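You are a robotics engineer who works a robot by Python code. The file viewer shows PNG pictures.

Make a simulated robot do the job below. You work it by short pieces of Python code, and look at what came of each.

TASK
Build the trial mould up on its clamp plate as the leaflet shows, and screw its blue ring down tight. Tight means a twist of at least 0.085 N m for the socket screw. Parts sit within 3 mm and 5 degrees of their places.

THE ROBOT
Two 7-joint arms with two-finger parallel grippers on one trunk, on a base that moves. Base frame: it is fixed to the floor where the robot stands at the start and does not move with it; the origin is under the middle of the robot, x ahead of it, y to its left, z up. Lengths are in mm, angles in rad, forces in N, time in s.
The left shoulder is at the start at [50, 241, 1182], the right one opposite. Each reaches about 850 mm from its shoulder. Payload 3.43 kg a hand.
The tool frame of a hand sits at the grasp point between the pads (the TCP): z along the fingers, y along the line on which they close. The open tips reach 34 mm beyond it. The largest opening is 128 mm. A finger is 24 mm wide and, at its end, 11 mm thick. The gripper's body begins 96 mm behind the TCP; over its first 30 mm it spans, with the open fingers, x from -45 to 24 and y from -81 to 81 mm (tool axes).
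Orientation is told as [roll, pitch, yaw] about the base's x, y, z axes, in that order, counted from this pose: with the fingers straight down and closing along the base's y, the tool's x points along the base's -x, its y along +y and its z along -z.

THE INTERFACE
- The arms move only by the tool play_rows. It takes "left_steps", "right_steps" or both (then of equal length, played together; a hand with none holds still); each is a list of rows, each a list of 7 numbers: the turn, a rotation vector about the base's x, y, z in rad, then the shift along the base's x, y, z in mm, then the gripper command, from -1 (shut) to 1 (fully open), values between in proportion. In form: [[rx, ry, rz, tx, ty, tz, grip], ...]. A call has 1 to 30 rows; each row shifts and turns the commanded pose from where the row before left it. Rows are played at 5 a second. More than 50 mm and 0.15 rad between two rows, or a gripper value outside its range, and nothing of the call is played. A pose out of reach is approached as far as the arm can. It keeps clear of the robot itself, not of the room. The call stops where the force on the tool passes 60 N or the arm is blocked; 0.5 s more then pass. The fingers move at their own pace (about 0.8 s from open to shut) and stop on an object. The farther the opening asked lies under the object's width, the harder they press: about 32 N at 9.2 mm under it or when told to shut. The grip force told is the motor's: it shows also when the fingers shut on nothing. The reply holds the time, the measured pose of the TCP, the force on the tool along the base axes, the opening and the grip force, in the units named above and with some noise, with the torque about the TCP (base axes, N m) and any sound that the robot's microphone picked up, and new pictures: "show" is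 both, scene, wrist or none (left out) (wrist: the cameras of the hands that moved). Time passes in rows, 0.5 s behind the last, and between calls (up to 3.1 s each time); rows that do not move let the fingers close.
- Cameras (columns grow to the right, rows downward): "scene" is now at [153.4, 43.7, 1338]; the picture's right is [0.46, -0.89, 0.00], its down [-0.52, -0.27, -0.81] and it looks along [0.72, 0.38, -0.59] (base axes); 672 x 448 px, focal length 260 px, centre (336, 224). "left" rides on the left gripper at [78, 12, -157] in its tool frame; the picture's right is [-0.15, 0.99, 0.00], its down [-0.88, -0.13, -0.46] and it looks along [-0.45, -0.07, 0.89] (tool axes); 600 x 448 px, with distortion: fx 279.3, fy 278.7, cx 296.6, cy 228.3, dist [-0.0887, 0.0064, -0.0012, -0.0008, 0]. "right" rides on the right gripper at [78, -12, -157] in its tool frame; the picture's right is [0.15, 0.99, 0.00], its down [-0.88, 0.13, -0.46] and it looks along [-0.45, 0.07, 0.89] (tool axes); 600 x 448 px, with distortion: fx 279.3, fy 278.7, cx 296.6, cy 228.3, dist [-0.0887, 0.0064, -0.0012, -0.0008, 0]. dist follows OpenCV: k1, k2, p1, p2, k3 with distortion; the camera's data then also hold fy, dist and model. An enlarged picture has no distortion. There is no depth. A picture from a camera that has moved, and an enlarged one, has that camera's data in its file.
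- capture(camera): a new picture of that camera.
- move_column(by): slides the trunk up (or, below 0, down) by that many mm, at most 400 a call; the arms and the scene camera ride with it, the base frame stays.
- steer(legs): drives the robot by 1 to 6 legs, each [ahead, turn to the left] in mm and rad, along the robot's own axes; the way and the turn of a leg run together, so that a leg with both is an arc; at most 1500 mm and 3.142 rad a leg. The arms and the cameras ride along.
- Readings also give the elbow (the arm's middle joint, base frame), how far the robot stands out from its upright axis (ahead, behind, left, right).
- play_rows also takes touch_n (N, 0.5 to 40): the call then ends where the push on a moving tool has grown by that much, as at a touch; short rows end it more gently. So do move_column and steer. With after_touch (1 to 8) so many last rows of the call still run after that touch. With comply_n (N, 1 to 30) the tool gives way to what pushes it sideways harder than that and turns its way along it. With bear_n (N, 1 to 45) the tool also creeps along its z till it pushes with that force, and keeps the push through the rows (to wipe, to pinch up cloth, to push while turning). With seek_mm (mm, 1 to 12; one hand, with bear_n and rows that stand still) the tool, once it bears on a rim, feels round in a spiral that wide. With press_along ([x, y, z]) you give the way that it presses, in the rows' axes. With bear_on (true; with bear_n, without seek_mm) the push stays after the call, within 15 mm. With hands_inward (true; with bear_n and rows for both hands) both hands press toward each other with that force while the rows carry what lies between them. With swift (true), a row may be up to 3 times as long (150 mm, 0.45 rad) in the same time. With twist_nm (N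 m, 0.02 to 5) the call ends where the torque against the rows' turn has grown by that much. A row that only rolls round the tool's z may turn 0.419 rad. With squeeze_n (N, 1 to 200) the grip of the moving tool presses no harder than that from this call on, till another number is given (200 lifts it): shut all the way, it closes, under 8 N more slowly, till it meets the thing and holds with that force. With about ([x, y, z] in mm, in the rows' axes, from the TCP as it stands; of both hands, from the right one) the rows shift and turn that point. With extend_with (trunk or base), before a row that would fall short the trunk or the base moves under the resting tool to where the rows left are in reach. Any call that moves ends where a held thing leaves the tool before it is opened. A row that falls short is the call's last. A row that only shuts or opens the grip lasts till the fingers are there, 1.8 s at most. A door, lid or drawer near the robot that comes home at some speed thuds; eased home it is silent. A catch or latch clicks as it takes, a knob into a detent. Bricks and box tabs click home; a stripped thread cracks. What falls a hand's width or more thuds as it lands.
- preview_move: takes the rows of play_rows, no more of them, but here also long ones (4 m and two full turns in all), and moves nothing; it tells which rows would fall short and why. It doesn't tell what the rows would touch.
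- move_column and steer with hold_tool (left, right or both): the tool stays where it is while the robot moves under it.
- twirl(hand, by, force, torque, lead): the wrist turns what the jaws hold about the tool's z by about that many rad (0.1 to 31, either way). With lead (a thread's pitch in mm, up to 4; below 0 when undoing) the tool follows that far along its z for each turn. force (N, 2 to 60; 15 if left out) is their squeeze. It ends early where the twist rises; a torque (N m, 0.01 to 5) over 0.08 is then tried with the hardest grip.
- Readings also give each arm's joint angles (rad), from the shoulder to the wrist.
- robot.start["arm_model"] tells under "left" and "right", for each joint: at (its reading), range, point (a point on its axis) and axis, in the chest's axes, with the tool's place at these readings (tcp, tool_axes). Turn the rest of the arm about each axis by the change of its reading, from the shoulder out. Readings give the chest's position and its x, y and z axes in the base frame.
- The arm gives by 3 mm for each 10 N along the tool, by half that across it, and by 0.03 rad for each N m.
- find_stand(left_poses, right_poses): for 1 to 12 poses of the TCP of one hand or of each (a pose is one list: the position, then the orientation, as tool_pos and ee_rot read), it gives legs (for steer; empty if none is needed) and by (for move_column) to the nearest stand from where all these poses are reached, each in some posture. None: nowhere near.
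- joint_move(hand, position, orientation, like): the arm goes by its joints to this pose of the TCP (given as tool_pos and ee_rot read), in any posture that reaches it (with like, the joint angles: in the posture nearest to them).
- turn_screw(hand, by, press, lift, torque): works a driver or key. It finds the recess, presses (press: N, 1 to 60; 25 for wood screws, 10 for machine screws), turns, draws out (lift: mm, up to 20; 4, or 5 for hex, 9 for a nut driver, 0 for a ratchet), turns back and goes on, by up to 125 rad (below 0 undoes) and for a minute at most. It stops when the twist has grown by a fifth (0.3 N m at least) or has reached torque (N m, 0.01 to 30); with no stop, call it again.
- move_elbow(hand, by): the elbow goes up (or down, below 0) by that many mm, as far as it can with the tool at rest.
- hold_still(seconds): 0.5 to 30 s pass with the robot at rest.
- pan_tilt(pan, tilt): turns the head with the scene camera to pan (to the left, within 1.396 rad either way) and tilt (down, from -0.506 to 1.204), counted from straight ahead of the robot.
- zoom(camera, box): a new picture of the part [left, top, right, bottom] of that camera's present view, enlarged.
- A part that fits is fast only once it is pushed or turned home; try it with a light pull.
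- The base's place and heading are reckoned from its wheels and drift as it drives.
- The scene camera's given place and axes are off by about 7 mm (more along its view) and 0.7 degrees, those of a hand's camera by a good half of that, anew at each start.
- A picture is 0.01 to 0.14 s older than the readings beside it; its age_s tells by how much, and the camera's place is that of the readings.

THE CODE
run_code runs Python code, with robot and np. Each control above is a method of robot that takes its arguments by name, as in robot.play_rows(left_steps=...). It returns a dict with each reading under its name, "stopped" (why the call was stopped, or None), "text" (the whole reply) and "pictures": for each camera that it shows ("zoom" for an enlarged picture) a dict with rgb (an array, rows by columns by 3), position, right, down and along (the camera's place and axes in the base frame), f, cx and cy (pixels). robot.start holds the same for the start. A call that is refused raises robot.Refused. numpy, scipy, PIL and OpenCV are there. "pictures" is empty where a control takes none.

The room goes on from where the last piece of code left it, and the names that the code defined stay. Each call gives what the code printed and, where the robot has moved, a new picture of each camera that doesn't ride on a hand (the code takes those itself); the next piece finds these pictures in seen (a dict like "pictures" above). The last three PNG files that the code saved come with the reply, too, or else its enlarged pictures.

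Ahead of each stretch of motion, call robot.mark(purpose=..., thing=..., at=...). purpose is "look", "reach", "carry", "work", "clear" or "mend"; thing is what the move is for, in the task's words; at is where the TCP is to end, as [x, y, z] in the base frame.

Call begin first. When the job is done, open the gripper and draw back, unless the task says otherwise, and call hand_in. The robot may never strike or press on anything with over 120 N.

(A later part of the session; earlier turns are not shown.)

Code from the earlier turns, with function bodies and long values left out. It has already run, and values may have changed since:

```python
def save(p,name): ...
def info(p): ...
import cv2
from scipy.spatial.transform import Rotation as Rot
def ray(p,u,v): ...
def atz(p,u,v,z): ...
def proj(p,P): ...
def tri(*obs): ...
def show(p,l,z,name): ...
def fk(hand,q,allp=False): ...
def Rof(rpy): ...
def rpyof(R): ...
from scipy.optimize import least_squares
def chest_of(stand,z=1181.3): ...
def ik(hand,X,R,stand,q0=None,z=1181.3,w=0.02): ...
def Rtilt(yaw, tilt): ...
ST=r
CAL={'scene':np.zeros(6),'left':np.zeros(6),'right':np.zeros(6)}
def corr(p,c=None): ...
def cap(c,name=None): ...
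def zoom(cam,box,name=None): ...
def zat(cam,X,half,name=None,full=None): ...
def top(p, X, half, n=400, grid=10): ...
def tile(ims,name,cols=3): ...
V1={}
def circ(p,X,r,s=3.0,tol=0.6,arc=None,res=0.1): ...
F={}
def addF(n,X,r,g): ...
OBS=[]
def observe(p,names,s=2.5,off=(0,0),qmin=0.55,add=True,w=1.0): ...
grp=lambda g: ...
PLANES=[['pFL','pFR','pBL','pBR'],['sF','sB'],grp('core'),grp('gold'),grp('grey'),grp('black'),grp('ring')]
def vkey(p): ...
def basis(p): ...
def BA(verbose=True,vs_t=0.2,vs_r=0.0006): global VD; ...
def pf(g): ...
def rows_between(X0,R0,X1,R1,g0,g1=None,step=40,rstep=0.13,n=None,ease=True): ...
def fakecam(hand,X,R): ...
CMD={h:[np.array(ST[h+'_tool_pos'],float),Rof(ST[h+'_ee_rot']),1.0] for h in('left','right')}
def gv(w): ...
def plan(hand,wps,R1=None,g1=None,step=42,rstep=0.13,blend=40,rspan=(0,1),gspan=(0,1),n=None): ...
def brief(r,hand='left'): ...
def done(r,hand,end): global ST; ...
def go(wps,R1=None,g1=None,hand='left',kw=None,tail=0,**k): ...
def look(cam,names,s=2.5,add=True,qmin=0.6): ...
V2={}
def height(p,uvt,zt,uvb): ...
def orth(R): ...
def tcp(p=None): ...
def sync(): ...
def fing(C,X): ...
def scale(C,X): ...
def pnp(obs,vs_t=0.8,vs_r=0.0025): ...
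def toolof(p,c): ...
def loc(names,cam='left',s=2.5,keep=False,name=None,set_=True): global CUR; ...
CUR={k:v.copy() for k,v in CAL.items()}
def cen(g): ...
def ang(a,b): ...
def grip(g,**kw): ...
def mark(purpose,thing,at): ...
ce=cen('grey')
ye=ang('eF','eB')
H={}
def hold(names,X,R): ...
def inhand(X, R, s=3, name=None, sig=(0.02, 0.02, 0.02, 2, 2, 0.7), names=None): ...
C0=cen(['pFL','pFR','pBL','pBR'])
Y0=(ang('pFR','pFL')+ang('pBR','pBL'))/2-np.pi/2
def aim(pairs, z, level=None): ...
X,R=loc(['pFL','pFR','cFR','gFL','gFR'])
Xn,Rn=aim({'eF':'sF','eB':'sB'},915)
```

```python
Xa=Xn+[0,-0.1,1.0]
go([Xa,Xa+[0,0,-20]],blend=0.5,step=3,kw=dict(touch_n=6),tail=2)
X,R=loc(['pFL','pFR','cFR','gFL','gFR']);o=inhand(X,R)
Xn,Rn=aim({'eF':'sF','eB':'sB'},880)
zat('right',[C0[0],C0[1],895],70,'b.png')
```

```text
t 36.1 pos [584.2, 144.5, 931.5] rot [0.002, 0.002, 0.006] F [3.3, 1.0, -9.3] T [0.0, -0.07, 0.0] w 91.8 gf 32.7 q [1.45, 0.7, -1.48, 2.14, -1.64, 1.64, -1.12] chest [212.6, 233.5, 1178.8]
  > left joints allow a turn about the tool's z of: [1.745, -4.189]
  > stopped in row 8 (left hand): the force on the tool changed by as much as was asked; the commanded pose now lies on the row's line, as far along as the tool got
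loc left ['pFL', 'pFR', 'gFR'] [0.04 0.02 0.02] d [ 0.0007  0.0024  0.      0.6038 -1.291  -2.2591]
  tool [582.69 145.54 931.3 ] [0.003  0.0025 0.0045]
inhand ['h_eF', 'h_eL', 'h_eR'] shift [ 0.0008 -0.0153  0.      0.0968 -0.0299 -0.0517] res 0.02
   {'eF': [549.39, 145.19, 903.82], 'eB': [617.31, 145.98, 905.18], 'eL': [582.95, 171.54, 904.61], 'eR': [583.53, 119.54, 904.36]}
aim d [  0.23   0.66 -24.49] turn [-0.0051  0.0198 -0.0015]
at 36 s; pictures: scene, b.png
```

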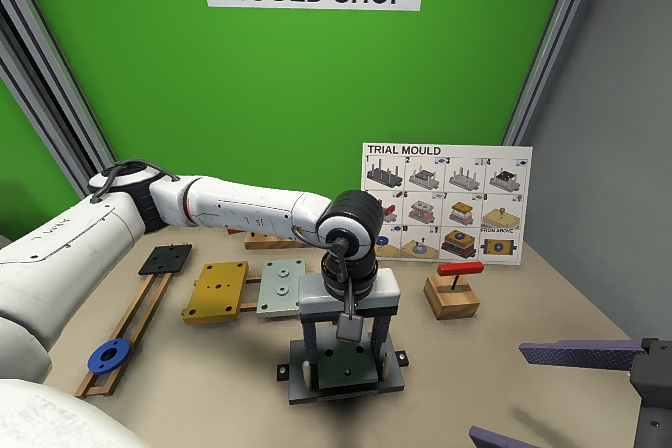

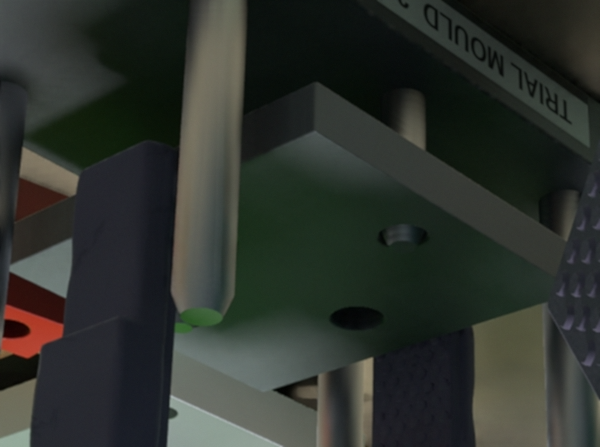

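```python
Rm=Rot.from_rotvec([-0.003,0.008,0]).as_matrix()@R
go([X+[0.6,0.6,-2],X+[0.6,0.6,-27]],Rm,blend=0.5,step=3,rspan=(0,0.25),kw=dict(touch_n=12),tail=2)
r=robot.hold_still(seconds=0.6);brief(r)
X,R=loc(['pFL','pFR','cFR','gFL','gFR','sF','sB']);o=inhand(X,R,names=['eL','eR'])
zat('right',[C0[0],C0[1],880],90,'b.png')
```

```text
t 39.1 pos [585.4, 146.5, 908.2] rot [-0.005, 0.012, 0.01] F [0.8, -0.3, -0.2] T [0.04, 0.0, 0.1] w 91.8 gf 32.0 q [1.4, 0.71, -1.5, 2.13, -1.7, 1.59, -1.13] chest [211.9, 233.6, 1178.9]
  > left_mean force: [0.37, 0.49, 0.01]
  > left joints allow a turn about the tool's z of: [1.745, -4.189]
t 39.7 pos [585.3, 146.5, 908.1] rot [-0.005, 0.012, 0.01] F [0.3, 0.2, -0.1] T [0.03, -0.03, 0.11] w 91.8 gf 31.4 q [1.4, 0.71, -1.5, 2.13, -1.7, 1.59, -1.13] chest [211.9, 233.5, 1178.9]
  > left_mean force: [0.18, -0.26, -0.03]
loc left ['pFL', 'pFR', 'gFR', 'sF', 'sB'] [0.02 0.02 0.02 0.06 0.06] d [ 0.0014  0.     -0.0003 -0.4585 -1.3056 -0.776 ]
  tool [582.37 145.9  908.24] [-0.0033  0.0118  0.0073]
inhand ['h_eL', 'h_eR'] shift [ 0.0079  0.0001 -0.0068  0.6379 -0.0163 -0.4327] res 0.01
   {'eF': [549.46, 145.49, 880.65], 'eB': [617.39, 146.03, 881.37], 'eL': [583.13, 171.72, 881.17], 'eR': [583.5, 119.71, 880.83]}
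at 40 s; pictures: scene, b.png
```

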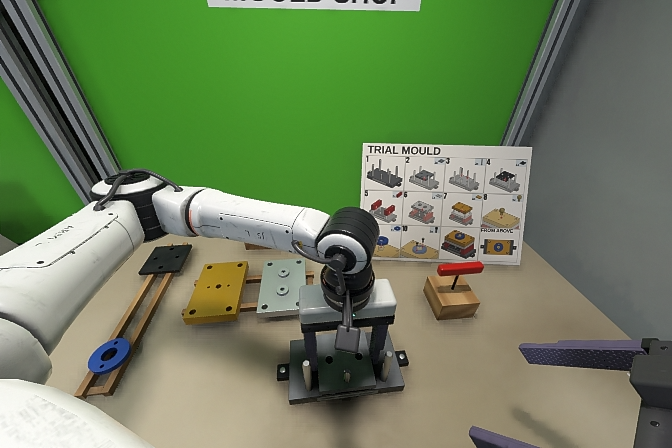

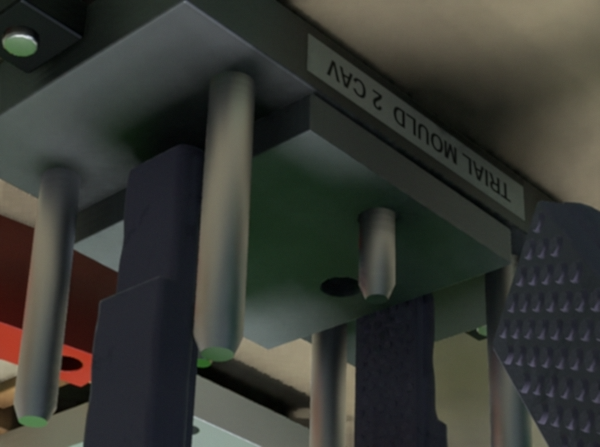

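```python
tile([V2['scene','block']['rgb'],V1['left','block']['rgb']],'a.png');tile([V2['right','block']['rgb'],V2['scene','redf']['rgb']],'b.png')
```

```text
at 40 s; pictures: a.png, b.png
```

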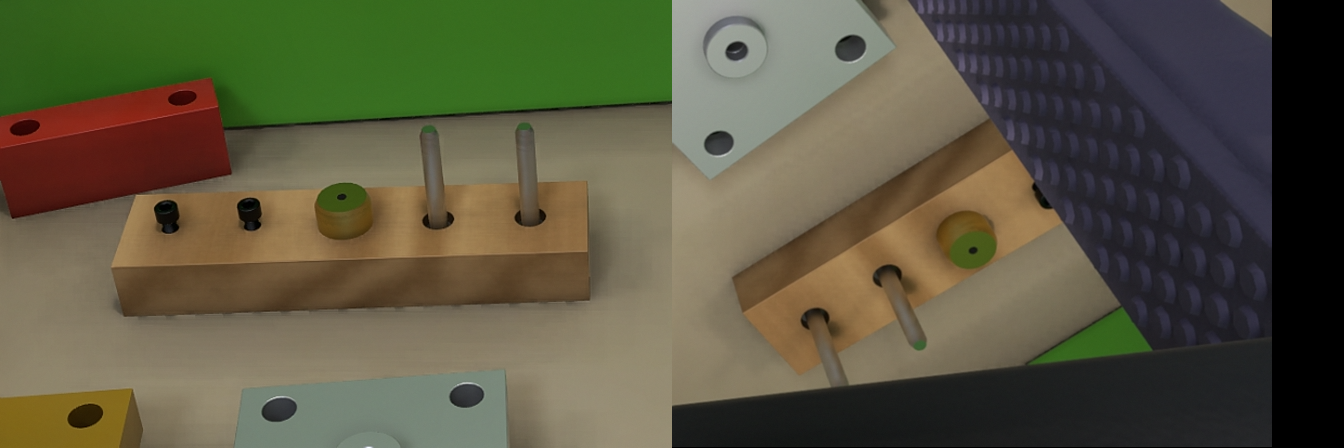

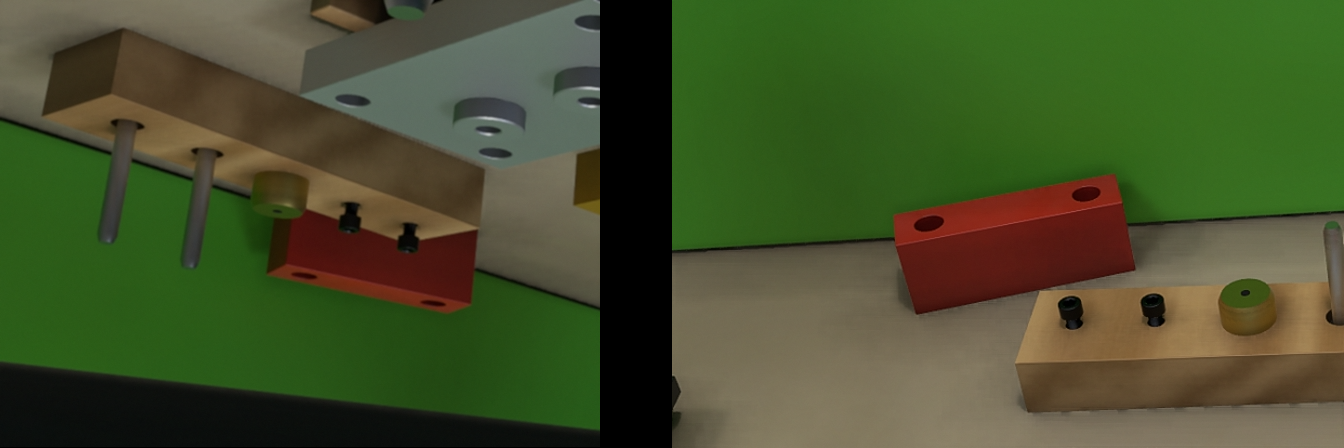

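```python
def cv_(p):return corr(p,CAL[p['cam']]+VD.get(vkey(p),np.zeros(6)))
a,b,c,d=cv_(V2['scene','block']),cv_(V1['left','block']),cv_(V2['right','block']),cv_(V2['scene','redf'])
for n,o,r,g in(('n1',[(a,429,130),(b,248,345),(c,189,265)],2.5,'pins'),('n2',[(a,524.5,127),(c,107,241)],2.5,'pins'),('b1',[(a,438,220),(b,215.5,277),(c,207.5,153)],6.5,'blk'),('b2',[(a,530,217),(b,143,320),(c,127.5,124.5)],6.5,'blk'),
   ('bu',[(a,341.5,197),(b,301,250.5),(c,277,211.5)],10,'bush'),('w1',[(a,166,206),(c,408,250)],4.5,'scr'),('w2',[(a,249,204),(c,349,230)],4.5,'scr'),('fL',[(d,257,223.5),(c,433,303)],6.3,'redf'),('fR',[(d,413.5,193),(c,304,275.5)],6.3,'redf')):
    Y,e=tri(*o);addF(n,Y,r,g);print(n,Y.round(1),np.round(e,2))
addF('nL',[683,147,892],6.3,'redn');addF('nR',[695,78,892],6.3,'redn')
vs=[]
for p in(V1['scene','redn'],V1['left','redn'],V1['right','redn'],V2['scene','redn']):vs+=observe(p,['nL','nR'],s=4)
for p in(V2['scene','block'],V1['left','block']):vs+=observe(p,['b1','b2','bu','n1','n2'],s=1.5)
vs+=observe(V2['scene','redf'],['fL','fR'])+observe(V2['right','redf'],['fL','fR'],s=4)+observe(V1['right','redf'],['fL','fR'])
tile(vs,'a.png',9)
PLANES+=[['nL','nR','fL','fR'],['b1','b2'],['n1','n2']]
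sd=BA(vs_t=0.7,vs_r=0.002)
for g in('redn','redf','pins','blk','bush','clamp'):pf(g)
print('table',height(V2['scene','redf'],(226,244),F['fL'][0][2],(245,313)),height(V2['scene','block'],(589,252),F['b1'][0][2],(590,299)))
print('wall',atz(a,300,126,851),atz(a,660,103,851))
```

```text
n1 [943.4 239.5 925.1] [0.43 0.65 0.96]
n2 [940.2 199.5 925.6] [0.64 0.64]
b1 [942.6 239.5 877.8] [0.29 0.77 0.7 ]
b2 [941.  199.5 877.7] [0.22 0.8  0.7 ]
bu [944.4 279.4 891.9] [0.15 0.45 0.45]
w1 [946.8 354.  889.9] [0.67 0.67]
w2 [945.2 318.9 889.8] [0.48 0.48]
fL [1012.8  426.6  889.6] [0.34 0.34]
fR [1031.3  359.5  889.3] [0.42 0.42]
rms 0.03 0.045 worst [('kR', 'scene', np.float64(0.18)), ('pBR', 'right', np.float64(0.12)), ('pBR', 'scene', np.float64(0.12)), ('sF', 'left', np.float64(0.1))]
scene [ 0.002   0.0089 -0.003 ] [-1.77  4.84 -4.91] +- [0.0016 0.0018 0.0017] [0.84 0.8  0.78]
left [0.0002 0.0035 0.004 ] [-1.55 -3.09 -4.31] +- [0.0014 0.0015 0.0013] [0.36 0.34 0.47]
right [-0.0049 -0.0083  0.0009] [ 0.98 -0.38  4.01] +- [0.0016 0.0017 0.0017] [0.78 0.74 0.86]
view deltas max [0.001  0.0015 0.0012 0.8783 0.7728 0.5728]
nL [683.54 145.18 889.21]; nR [695.56  76.25 889.22]; 
fL [1014.23  426.97  889.21]; fR [1031.91  359.22  889.21]; 
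n1 [942.94 239.35 926.28]; n2 [941.19 199.34 926.28]; 
b1 [942.82 239.38 877.69]; b2 [941.12 199.4  877.69]; 
bu [944.64 279.33 891.74]; 
pFL [547.6  207.77 948.57]; pFR [548.82  83.79 948.59]; pBL [617.6  208.43 948.56]; pBR [618.87  84.46 948.56]; sF [549.12 145.82 907.77]; sB [617.07 146.51 907.79]; 
table (array([999. , 437.2, 889.2]), array([998.8, 437.8, 849.9])) (array([914.4, 175. , 877.7]), array([914.4, 175.4, 851.2]))
wall [1058.38055472  312.08508257  851.        ] [1061.59827431  132.44249284  851.        ]
at 40 s; pictures: a.png
```

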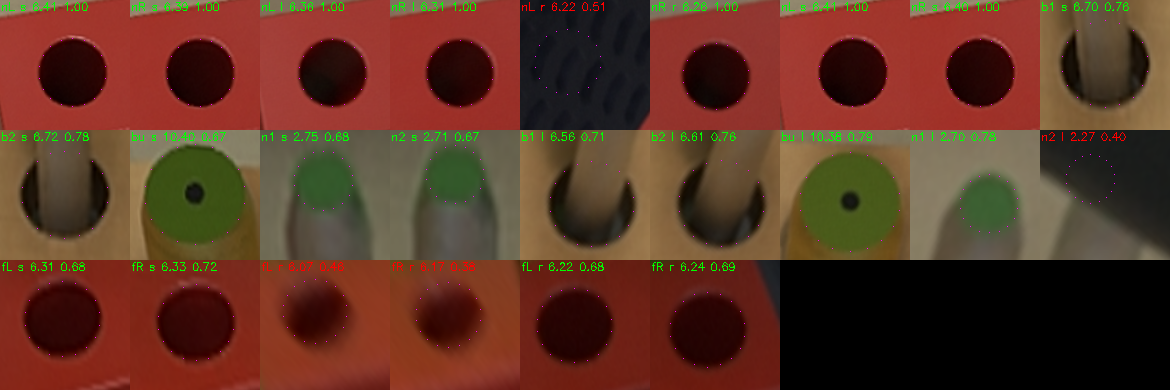

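```python
for n,r in dict(b1=6.65,b2=6.65,bu=10.4,n1=2.7,n2=2.7).items():F[n][1]=r
D0=Rof([0,0,0]);P=F['n1'][0]
mark('clear','grey ejector plate',[X[0],X[1],1000])
grip(gv(100))
go([X+[0,0,75]],D0,step=40,n=3)
mark('reach','first ejector pin',[P[0],P[1],940])
go([[X[0],X[1],1020],[P[0]-30,P[1]-5,1010],[P[0],P[1],974]],D0,gv(26),blend=[25,30],gspan=(0.2,0.8),tail=4)
X,R=loc(['b1','b2','bu','cBL','cBR','gBR','gBL'],name='c.png',s=3.5,keep=True);cap('left','a.png')
# the grey plate on the clamp plate, from the scene camera
for n in grp('grey'):F[n][2]='gone'
addF('oL',[583,172,881],6.55,'cb');addF('oR',[583.5,120,881],6.55,'cb')
n0=len(OBS);vs=look('scene',grp('clamp')+grp('cb')+['nL','nR'])+look('right',['pFR','pBR','sF','pBL','oL','oR'],qmin=0.5);tile(vs,'b.png',9)
PLANES.append(['oL','oR']);sd=BA(vs_t=0.8,vs_r=0.002);pf('cb');pf('clamp');pf('pins')
```

```text
t 41.3 pos [585.4, 146.5, 908.3] rot [-0.004, 0.012, 0.005] F [0.0, -1.1, -0.2] T [0.03, -0.01, 0.0] w 99.8 gf 0.0 q [1.4, 0.71, -1.5, 2.13, -1.7, 1.59, -1.14] chest [211.9, 233.6, 1178.9]
  > left_mean force: [-0.38, 0.22, -1.56]
  > left joints allow a turn about the tool's z of: [1.745, -4.189]
t 42.4 pos [583.8, 148.0, 981.7] rot [-0.002, -0.001, -0.003] F [1.1, -0.2, -0.3] T [-0.02, 0.01, -0.01] w 99.8 gf 0.1 q [1.53, 0.7, -1.39, 2.14, -1.51, 1.72, -1.12] chest [212.0, 233.6, 1178.8]
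  > left joints allow a turn about the tool's z of: [1.745, -4.014]
t 45.7 pos [943.5, 239.5, 970.6] rot [-0.001, -0.001, -0.001] F [-0.4, -0.4, -0.5] T [-0.02, 0.01, -0.04] w 25.7 gf 0.0 q [1.57, 0.65, -1.42, 0.74, -1.68, 1.67, -2.48] chest [211.9, 232.8, 1176.6]
  > left_mean force: [-0.09, -0.06, 0.04]
  > left joints allow a turn about the tool's z of: [0.524, -5.411]
loc left ['b1', 'b2', 'bu', 'gBR', 'gBL'] [0.05 0.01 0.02 0.03 0.02] d [ 0.0022 -0.0003  0.0004 -0.1037 -0.6809 -0.1397]
  tool [943.03 238.98 970.06] [ 0.0005  0.0017 -0.0011]
rms 0.03 0.044 worst [('kR', 'scene', np.float64(0.18)), ('sB', 'right', np.float64(0.12)), ('pBL', 'right', np.float64(0.12)), ('pBR', 'right', np.float64(0.11))]
scene [ 0.0021  0.0085 -0.0038] [-1.71  4.4  -4.6 ] +- [0.0014 0.0016 0.0015] [0.83 0.78 0.74]
left [0.0003 0.0038 0.0034] [-1.62 -3.07 -4.27] +- [0.0014 0.0014 0.0012] [0.34 0.33 0.46]
right [-0.0053 -0.008   0.0003] [1.16 0.04 3.96] +- [0.0013 0.0015 0.0015] [0.78 0.71 0.8 ]
view deltas max [0.0009 0.0017 0.0009 1.0699 1.0466 0.5813]
oL [583.52 171.83 881.48]; oR [583.61 119.94 881.48]; 
pFL [548.12 207.61 948.67]; pFR [549.43  83.63 948.7 ]; pBL [618.12 208.35 948.67]; pBR [619.53  84.36 948.65]; sF [549.72 145.63 907.82]; sB [617.69 146.38 907.85]; 
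n1 [943.55 239.53 926.36]; n2 [941.86 199.51 926.36];
at 46 s; pictures: scene, c.png, a.png, b.png
```

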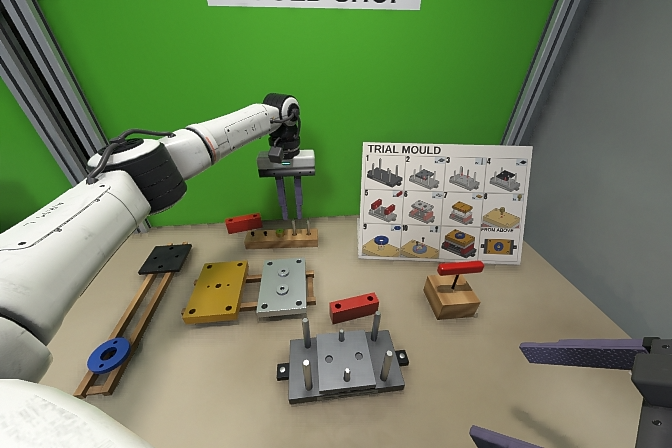

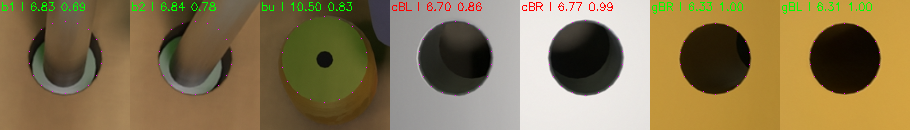

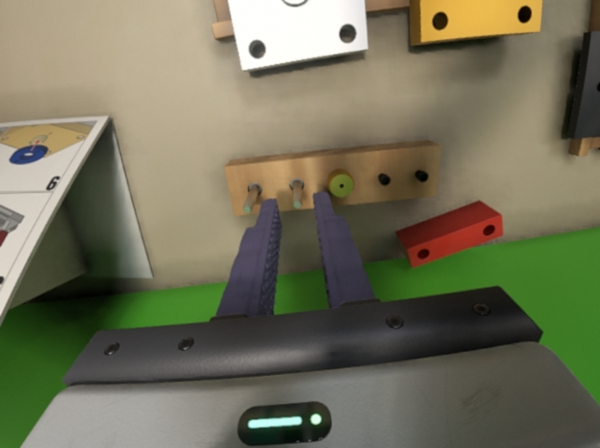

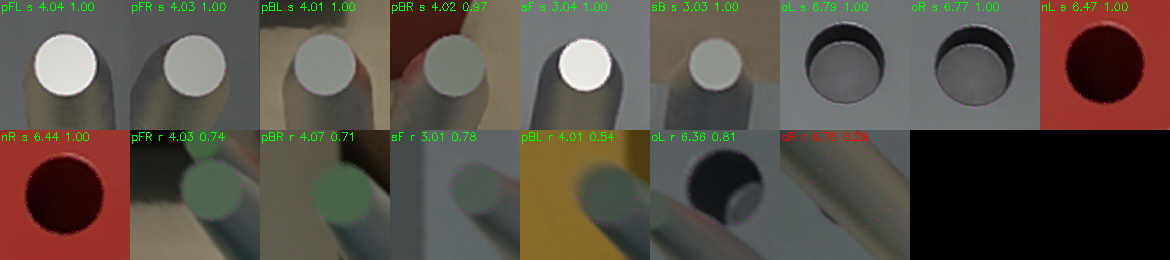

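```python
for n in grp('core'):F[n][1]=6.55
F['oL'][1]=F['oR'][1]=6.7
vs=look('left',['n1','n2','fL','fR','w1','w2','cBL','cBR'],s=2);tile(vs,'b.png',9)
sd=BA(vs_t=0.8,vs_r=0.002,verbose=False);pf('pins');pf('redf');pf('blk')
V3={k:zat('left',P_,h) for k,P_,h in(('w1',F['w1'][0],10),('w2',F['w2'][0],10),('bu',F['bu'][0],20),('redf',cen('redf'),60),('pins',[943,220,895],40))}
tile([V3['w1']['rgb'],V3['pins']['rgb']],'c.png')
X,R=loc(['b1','b2','bu','cBL','cBR','gBR','gBL','n1','n2','fL','fR'])
P=F['n1'][0]
go([[P[0],P[1],940]],D0,gv(20),step=15,tail=2)
X,R=loc(['b1','b2','bu','cBL','cBR','gBR','gBL','n1','fL','fR'])
print(R.T@(P-X));cap('left','a.png')
```

```text
n1 [943.41 239.53 926.46]; n2 [941.64 199.52 926.46]; 
fL [1014.33  427.09  889.41]; fR [1032.15  359.36  889.41]; 
b1 [943.49 239.5  877.73]; b2 [941.77 199.51 877.73]; 
loc left ['b1', 'b2', 'bu', 'cBL', 'cBR', 'gBR', 'gBL', 'n1', 'n2', 'fL', 'fR'] [0.01 0.01 0.03 0.03 0.01 0.03 0.02 0.04 0.03 0.02 0.02] d [ 0.0007 -0.0001  0.0003  0.0707 -0.4896 -0.2479]
  tool [943.42 239.14 970.37] [ 0.0004  0.0002 -0.001 ]
t 46.8 pos [944.6, 239.9, 939.4] rot [-0.001, -0.001, -0.001] F [-0.3, 0.2, 0.4] T [-0.03, -0.03, 0.04] w 19.4 gf 0.1 q [1.52, 0.65, -1.43, 0.74, -1.68, 1.61, -2.48] chest [211.8, 232.8, 1176.6]
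  > left_mean force: [-0.17, -0.11, -0.37]
  > left joints allow a turn about the tool's z of: [0.524, -5.411]
loc left ['b1', 'b2', 'bu', 'cBL', 'cBR', 'gBR', 'n1', 'fL', 'fR'] [0.01 0.04 0.07 0.01 0.03 0.03 0.03 0.04 0.03] d [ 0.0004  0.0004 -0.0004  0.983   0.7449 -0.6073]
  tool [943.57 238.68 940.59] [ 0.0015  0.0009 -0.0009]
[ 0.14693618  0.824162   14.13147619]
at 47 s; pictures: scene, b.png, c.png, a.png
```

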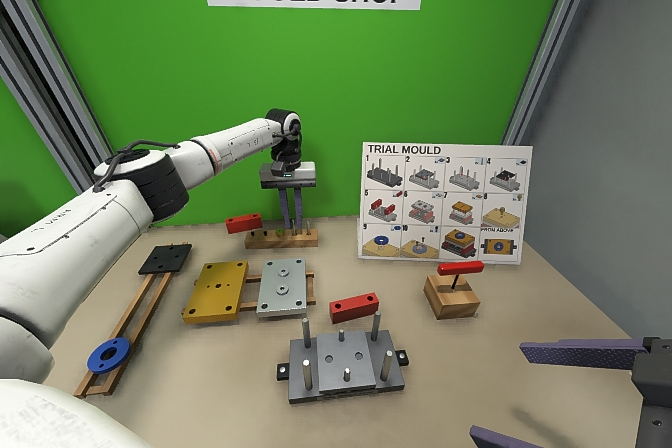

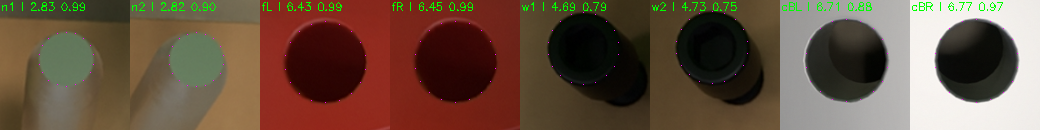

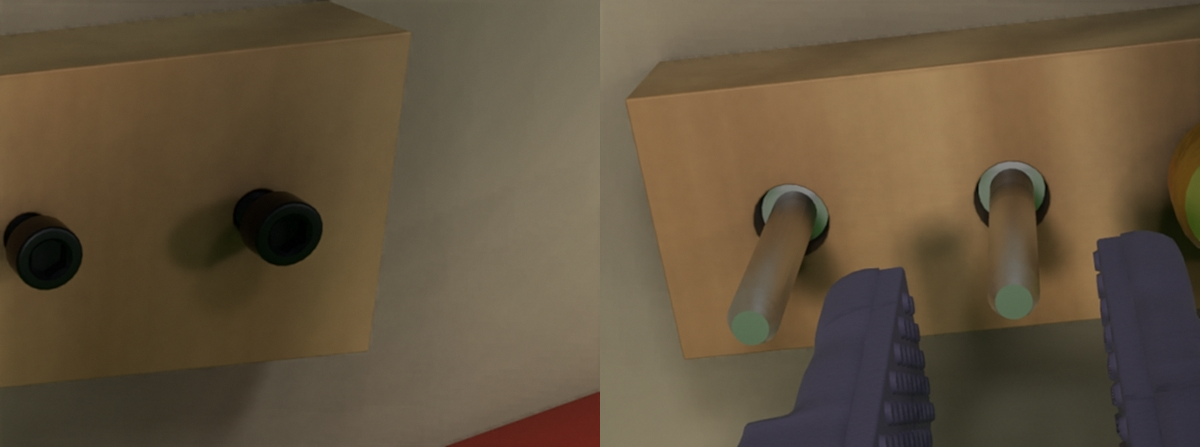

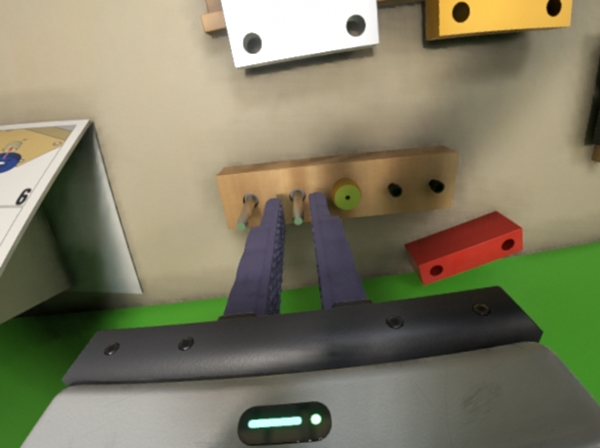

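```python
go([X+[0,0.6,0]],None,gv(14),n=1,kw=dict(squeeze_n=20))
grip(-1)
P=F['oL'][0]
mark('carry','first ejector pin',[P[0],P[1],949])
X=CMD['left'][0]
if 5<ST['left_grip_width']<10:
    go([X+[0,0,18]],step=9)
    go([[X[0],X[1],1030],[P[0],P[1],1030],[P[0],P[1],968]],D0,blend=[65,40],tail=5)
    X,R=loc(['pFL','pFR','pBL','pBR','sF','sB','oR','cFL','cFR','nR'],s=3.5)
    cap('left','a.png');a=zat('left',X+R@[0,0,60],25);b=zat('right',X+R@[0,0,60],25);c=zat('scene',X+R@[0,0,60],25)
    tile([a['rgb'],b['rgb'],c['rgb']],'b.png',2)
```

```text
t 47.4 pos [944.6, 239.9, 939.3] rot [-0.001, -0.001, -0.001] F [0.5, -0.2, 0.4] T [-0.03, 0.01, 0.0] w 13.8 gf 0.0 q [1.52, 0.65, -1.43, 0.74, -1.68, 1.61, -2.48] chest [211.9, 232.8, 1176.6]
  > left joints allow a turn about the tool's z of: [0.524, -5.411]
t 48.2 pos [944.6, 240.0, 939.3] rot [-0.001, -0.001, -0.001] F [-0.6, -0.6, 0.4] T [-0.01, -0.01, -0.02] w 6.8 gf 22.4 q [1.52, 0.65, -1.43, 0.74, -1.68, 1.61, -2.48] chest [211.9, 232.8, 1176.6]
  > left_mean force: [-0.05, -0.28, -0.06]
  > left joints allow a turn about the tool's z of: [0.524, -5.411]
t 49.1 pos [944.3, 239.0, 958.5] rot [-0.001, -0.001, -0.001] F [0.9, -0.1, -0.6] T [0.01, -0.04, 0.0] w 6.8 gf 22.7 q [1.55, 0.65, -1.42, 0.74, -1.68, 1.65, -2.48] chest [211.9, 232.8, 1176.6]
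  > left joints allow a turn about the tool's z of: [0.524, -5.411]
t 52.7 pos [584.6, 172.0, 970.2] rot [-0.001, -0.001, -0.001] F [-0.4, 0.3, -0.2] T [0.03, -0.01, -0.01] w 6.8 gf 22.5 q [1.54, 0.78, -1.41, 2.21, -1.51, 1.69, -1.13] chest [212.5, 231.7, 1172.5]
  > left_mean force: [-0.02, -0.05, -0.35]
  > left joints allow a turn about the tool's z of: [1.745, -4.014]
loc left ['pFL', 'pFR', 'pBL', 'pBR', 'sF', 'oR', 'cFL', 'cFR', 'nR'] [0.04 0.01 0.01 0.09 0.05 0.28 0.08 0.03 0.08] d [-0.0006  0.0005  0.0003 -0.1138 -0.9777 -1.0648]
  tool [583.62 172.67 969.68] [ 0.0015  0.0014 -0.0007]
at 53 s; pictures: scene, a.png, b.png
```

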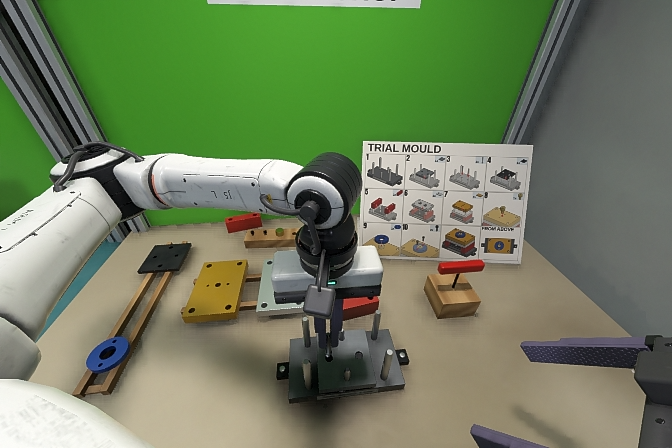

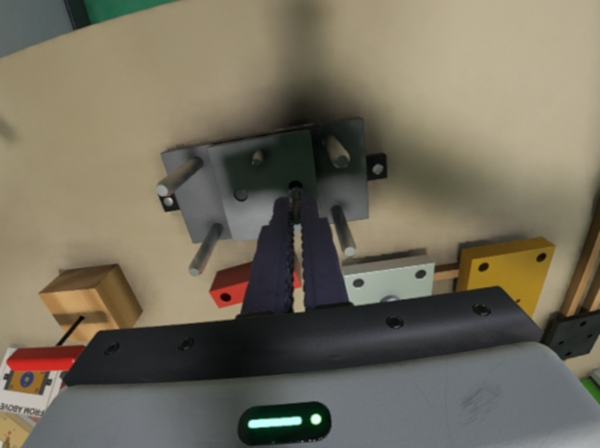

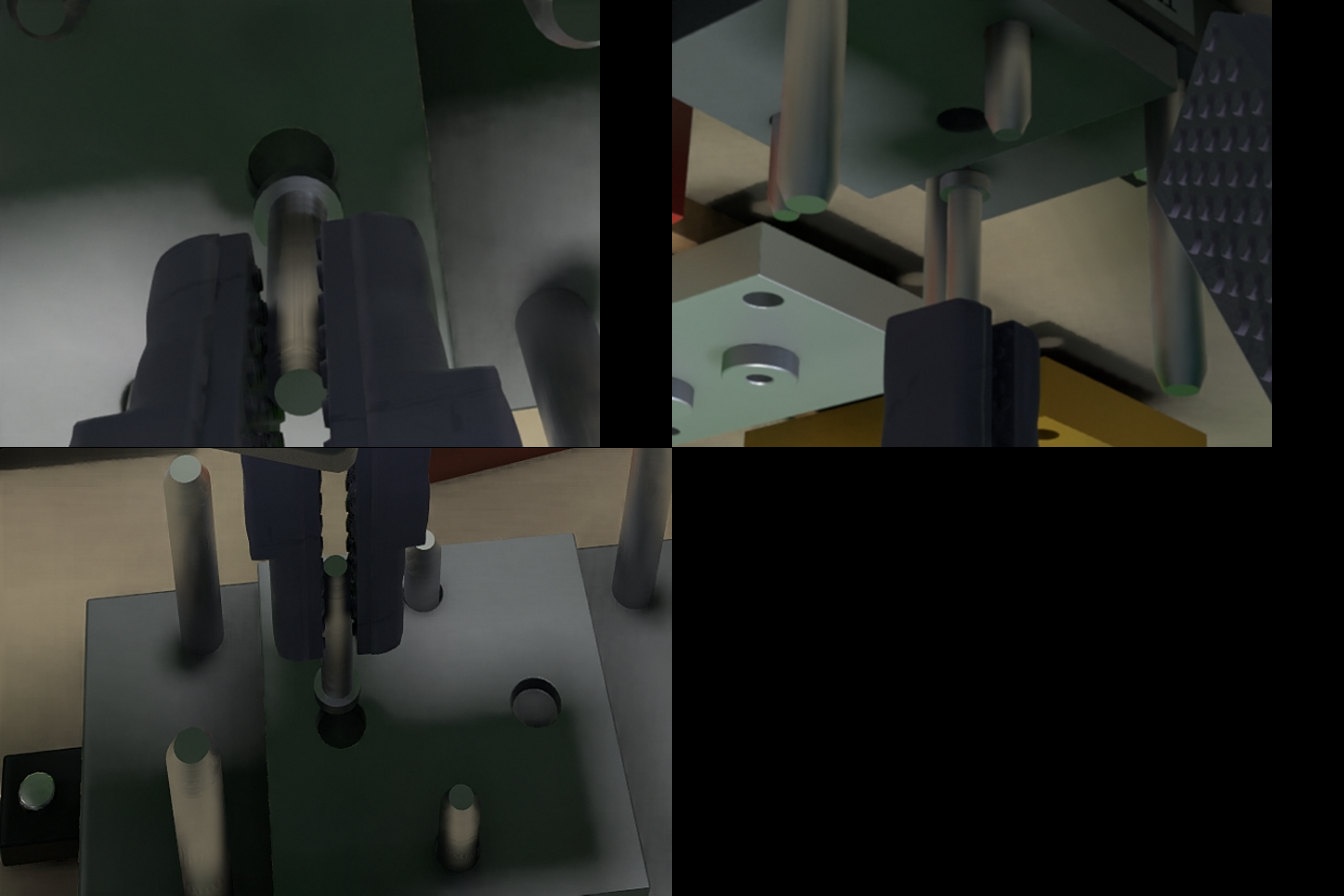

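```python
REFS={'scene':['pFL','pFR','pBL','pBR','sF','oR','nR','cFL'],'right':['pFR','pBR','sF','pBL','cFR','cFL']}
for cam in REFS:loc(REFS[cam],cam,s=4)
def cc(p):return corr(p,CUR[p['cam']])
def meas(Y,r,cams=('left','scene','right'),s=1.5,name=None,qmin=0.3,it=2):
    ps={}
    for cam in cams:ps[cam]=zat(cam,Y,r+5)
    Y=np.array(Y,float)
    for k in range(it):
        ob=[];vs=[];out=[]
        for cam,p in ps.items():
            old=CAL[cam];CAL[cam]=CUR[cam]
            try:
                Z,rr,q,vis=circ(p,Y,r,s,tol=0.45);vs.append(vis);out.append((cam,Z.round(2).tolist(),round(rr,2),round(q,2)))
                if q>=qmin:ob.append((corr(p),*proj(corr(p),Z)[0]))
            finally:CAL[cam]=old
        if len(ob)>1:Y,e=tri(*ob)
        else:e=None
    print('meas',Y.round(2),None if e is None else np.round(e,2),out)
    if name:tile([cv2.resize(v,(260,260)) for v in vs],name)
    return Y
Y,e=tri((cc(a),298,217),(cc(b),294,185),(cc(c),336.5,238));print(Y,e)
hd=meas(Y,6.0,name='a.png');tp=meas(X+R@[0,0,14.1],2.8,cams=('left','scene'),name='b.png')
print(R.T@(hd-X),R.T@(tp-X),F['oL'][0])
```

```text
loc scene ['pFL', 'pFR', 'pBL', 'pBR', 'sF', 'oR', 'nR', 'cFL'] [0.01 0.03 0.02 0.02 0.02 0.2  0.1  0.05] d [ 0.0001  0.0005 -0.0002 -0.2185  0.1039 -0.0889]
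loc right ['pFR', 'pBR', 'sF'] [0.02 0.02 0.02] d [-0.0007  0.0016 -0.0009  0.5582  0.1576 -0.167 ]
[583.66548794 172.8964305  899.60239078] [0.4089829710384405, 0.6535871272076064, 0.2466809863456215]
meas [585.06 172.64 897.8 ] [0.17 0.47 0.33] [('left', [584.52, 172.62, 898.82], np.float64(6.11), 0.71), ('scene', [585.05, 172.64, 898.82], np.float64(6.06), 0.85), ('right', [583.3, 170.88, 898.82], np.float64(5.94), 0.35)]
meas [583.74 172.67 955.  ] [0.07 0.07] [('left', [583.77, 172.6, 954.97], np.float64(2.8), 0.89), ('scene', [583.74, 172.73, 954.97], np.float64(2.82), 0.97)]
[-1.53901426 -0.1365934  71.88600498] [-0.13879574 -0.02302589 14.6801368 ] [583.48986006 171.80658057 881.52829664]
at 53 s; pictures: a.png, b.png
```

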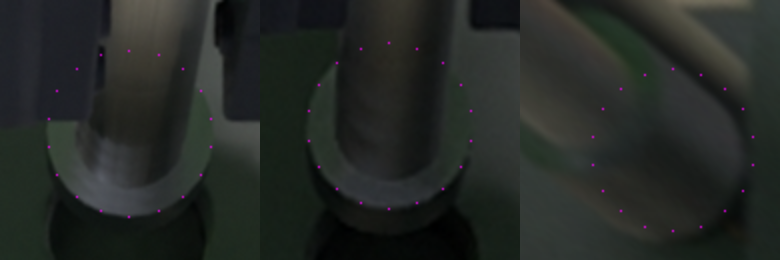

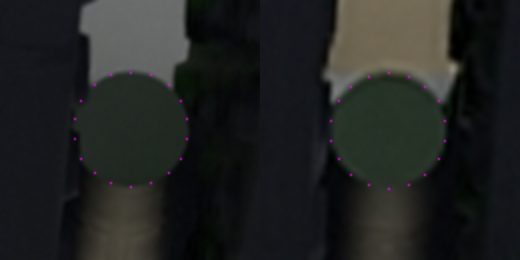

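```python
PH=np.array([-0.1,0,72.2])  # pin's foot in the tool frame
LREF=['pFL','pFR','pBL','pBR','sF','cFL','cFR','nR']
P=F['oL'][0];foot=X+R@PH
go([X+np.r_[P[:2],884.5]-foot],step=7,tail=3)
X,R=loc(LREF);foot=X+R@PH;print('foot',foot.round(2),(P-foot).round(2))
a=zat('left',foot,15);b=zat('right',foot,15);tile([a['rgb'],b['rgb']],'a.png')
```

```text
t 53.8 pos [584.9, 172.9, 956.3] rot [-0.001, -0.001, -0.001] F [-0.9, -0.5, -0.6] T [0.03, 0.01, -0.01] w 6.8 gf 22.8 q [1.49, 0.79, -1.44, 2.22, -1.57, 1.66, -1.13] chest [212.2, 233.8, 1182.6]
  > left_mean force: [-0.38, 0.06, -0.42]
  > left joints allow a turn about the tool's z of: [1.745, -4.014]
loc left ['pFL', 'pFR', 'pBL', 'pBR', 'sF', 'cFL', 'cFR', 'nR'] [0.03 0.02 0.03 0.05 0.1  0.03 0.07 0.03] d [ 0.0003 -0.0004  0.0003  1.278  -0.6611 -1.9708]
  tool [583.81 172.56 956.19] [ 0.0015  0.0006 -0.0007]
foot [583.86 172.67 883.99] [-0.37 -0.86 -2.46]
at 54 s; pictures: scene, a.png
```

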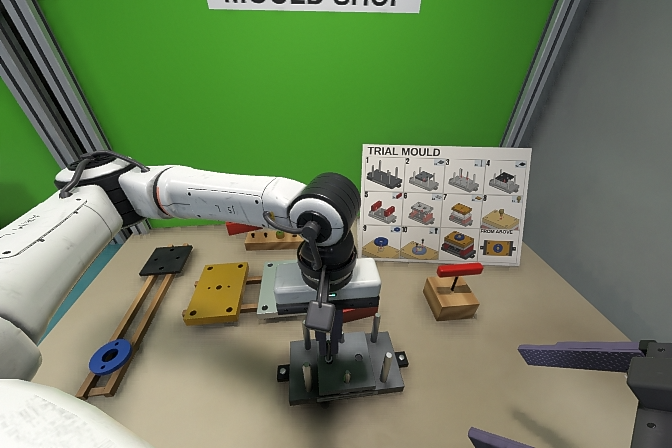

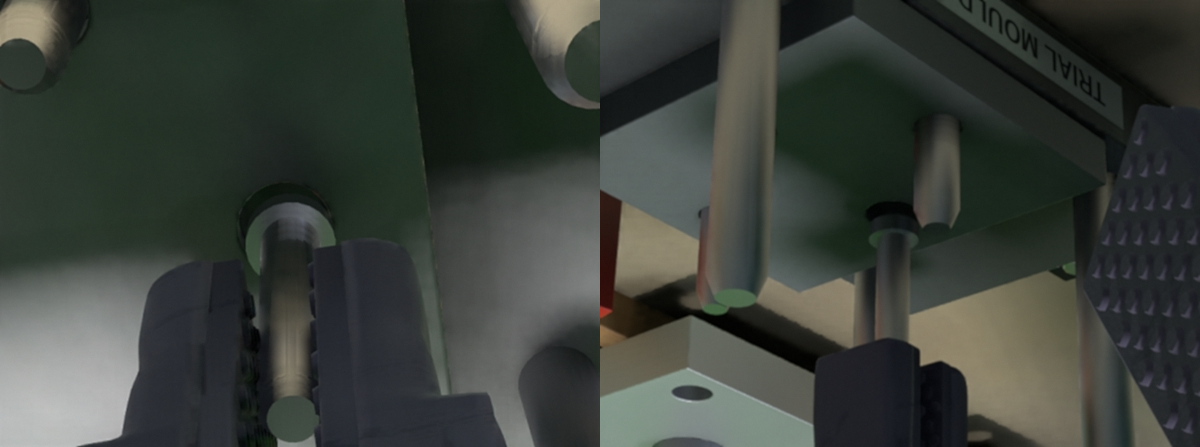

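```python
dd=P-foot
go([X+[dd[0],dd[1],-1]],n=1,tail=1)
X,R=loc(LREF);foot=X+R@PH;print('foot',foot.round(2),(P-foot).round(2))
if np.linalg.norm((P-foot)[:2])<0.6:
    go([X+[0,0,-7.5]],step=1.5,kw=dict(touch_n=3),tail=2)
    X,R=loc(LREF);foot=X+R@PH;print('foot',foot.round(2),(P-foot).round(2))
a=zat('left',foot,15);b=zat('right',foot,15);tile([a['rgb'],b['rgb']],'a.png')
```

```text
t 54.4 pos [584.2, 172.4, 954.3] rot [-0.001, -0.001, -0.001] F [-0.2, -0.8, 0.2] T [0.02, -0.02, -0.02] w 6.8 gf 22.8 q [1.49, 0.78, -1.45, 2.22, -1.58, 1.66, -1.13] chest [212.2, 233.8, 1182.6]
  > left joints allow a turn about the tool's z of: [1.745, -4.014]
loc left ['pFL', 'pFR', 'pBL', 'pBR', 'sF', 'cFL', 'cFR', 'nR'] [0.01 0.01 0.02 0.06 0.08 0.05 0.02 0.04] d [-0.0006  0.0011 -0.0006  0.7721 -0.1548  0.1752]
  tool [582.84 171.06 954.8 ] [0.0017 0.0007 0.    ]
foot [582.89 171.18 882.6 ] [ 0.6   0.62 -1.07]
at 54 s; pictures: scene, a.png
```

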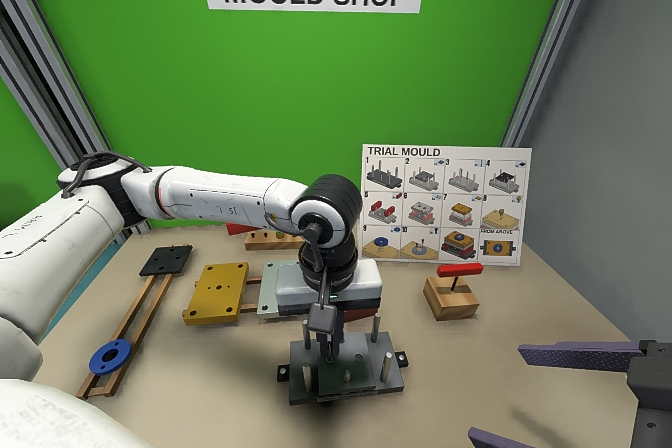

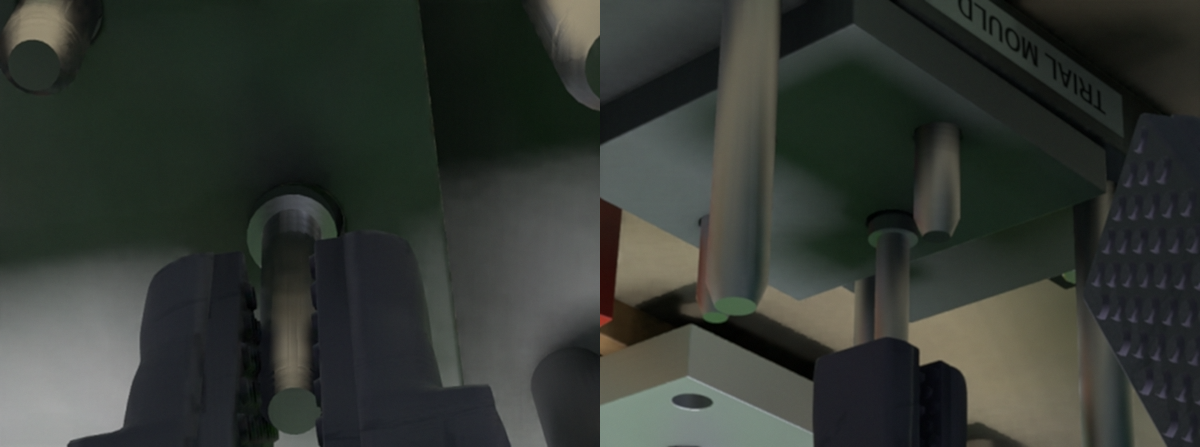

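```python
go([X+[0.45,0.45,-0.6],X+[0.45,0.45,-7.5]],blend=0.2,step=1.5,kw=dict(touch_n=3),tail=2)
X,R=loc(LREF);foot=X+R@PH;print('foot',foot.round(2),(P-foot).round(2))
a=zat('left',foot,15);b=zat('right',foot,15);tile([a['rgb'],b['rgb']],'a.png')
```

```text
t 56.4 pos [585.0, 170.9, 949.2] rot [-0.001, -0.001, -0.001] F [0.0, 0.4, 1.1] T [0.0, -0.01, -0.03] w 6.8 gf 22.8 q [1.48, 0.78, -1.46, 2.22, -1.59, 1.65, -1.13] chest [212.1, 233.9, 1182.6]
  > left joints allow a turn about the tool's z of: [1.745, -4.014]
  > stopped in row 7 (left hand): the force on the tool changed by as much as was asked; the commanded pose now lies on the row's line, as far along as the tool got
loc left ['pFL', 'pFR', 'pBL', 'pBR', 'sF', 'cFL', 'cFR', 'nR'] [0.1  0.02 0.04 0.1  0.08 0.06 0.02 0.05] d [ 0.0004  0.0005 -0.0003 -0.2515 -0.8489 -2.1818]
  tool [583.82 171.29 949.03] [0.0018 0.     0.0001]
foot [583.92 171.42 876.83] [-0.43  0.38  4.7 ]
at 56 s; pictures: scene, a.png
```

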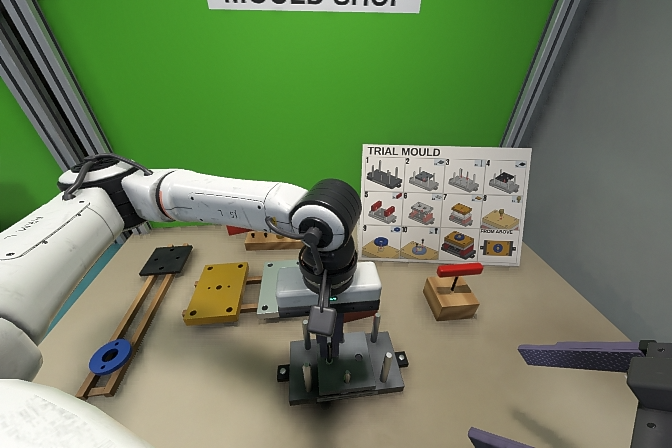

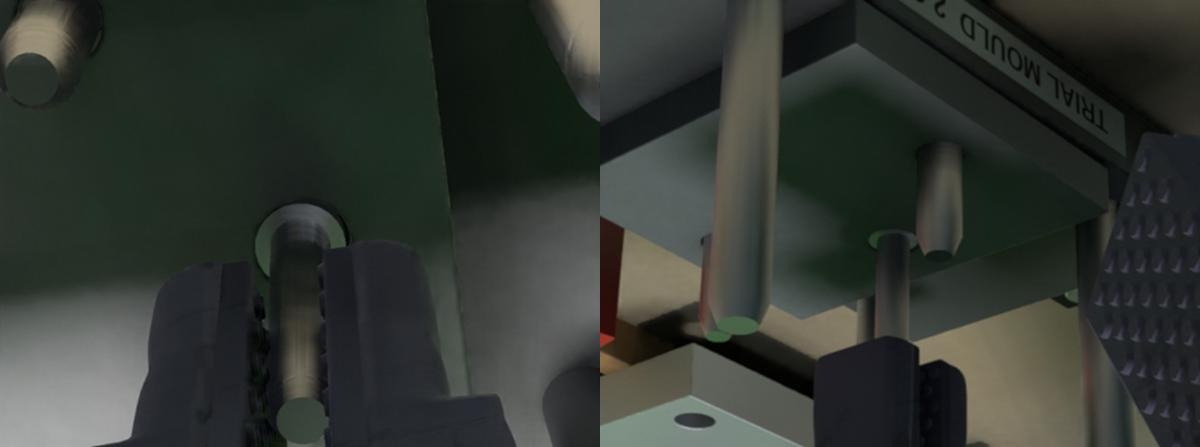

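```python
F['n1'][2]='gone';P=F['n2'][0]
mark('clear','first ejector pin',[X[0],X[1],985])
grip(gv(24))
go([X+[0,0,36]],step=18)
mark('reach','second ejector pin',[P[0],P[1],940])
go([[X[0],X[1],1012],[P[0],P[1],1005],[P[0],P[1],941]],D0,blend=[20,35],tail=4)
BREF=['b1','b2','bu','cBL','cBR','gBR','fL','fR']
X,R=loc(BREF+['n2']);print(R.T@(P-X));cap('left','a.png');zat('scene',[583,146,900],70,'b.png')
```

```text
t 57.1 pos [585.0, 170.9, 949.2] rot [-0.001, -0.001, -0.001] F [-0.3, -0.3, -0.1] T [0.0, 0.0, 0.0] w 23.5 gf 0.0 q [1.48, 0.78, -1.46, 2.22, -1.59, 1.65, -1.13] chest [212.2, 233.9, 1182.6]
  > left_mean force: [0.19, 0.22, -0.05]
  > left joints allow a turn about the tool's z of: [1.745, -4.014]
t 58.0 pos [583.4, 170.8, 985.2] rot [-0.001, -0.001, -0.001] F [0.0, 0.8, 0.2] T [0.0, 0.02, -0.02] w 23.5 gf 0.0 q [1.54, 0.78, -1.4, 2.21, -1.49, 1.71, -1.13] chest [212.2, 233.8, 1182.6]
  > left joints allow a turn about the tool's z of: [1.745, -4.189]
t 61.4 pos [941.6, 199.3, 940.6] rot [-0.001, -0.001, -0.001] F [0.7, 0.3, 0.0] T [-0.03, -0.01, 0.02] w 23.5 gf 0.1 q [1.52, 0.52, -1.42, 0.6, -1.7, 1.61, -2.48] chest [212.2, 233.8, 1182.6]
  > left_mean force: [0.33, -0.06, -0.11]
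  > left joints allow a turn about the tool's z of: [0.524, -5.411]
loc left ['b1', 'b2', 'bu', 'cBL', 'cBR', 'gBR', 'fL', 'fR', 'n2'] [0.1  0.03 0.03 0.02 0.01 0.02 0.04 0.03 0.05] d [-0.0004 -0.0007 -0.     -1.4291 -0.0336 -0.6118]
  tool [941.57 198.35 942.12] [ 0.0007  0.     -0.0011]
[-0.07546205  1.16590118 15.66056801]
at 61 s; pictures: scene, a.png, b.png
```

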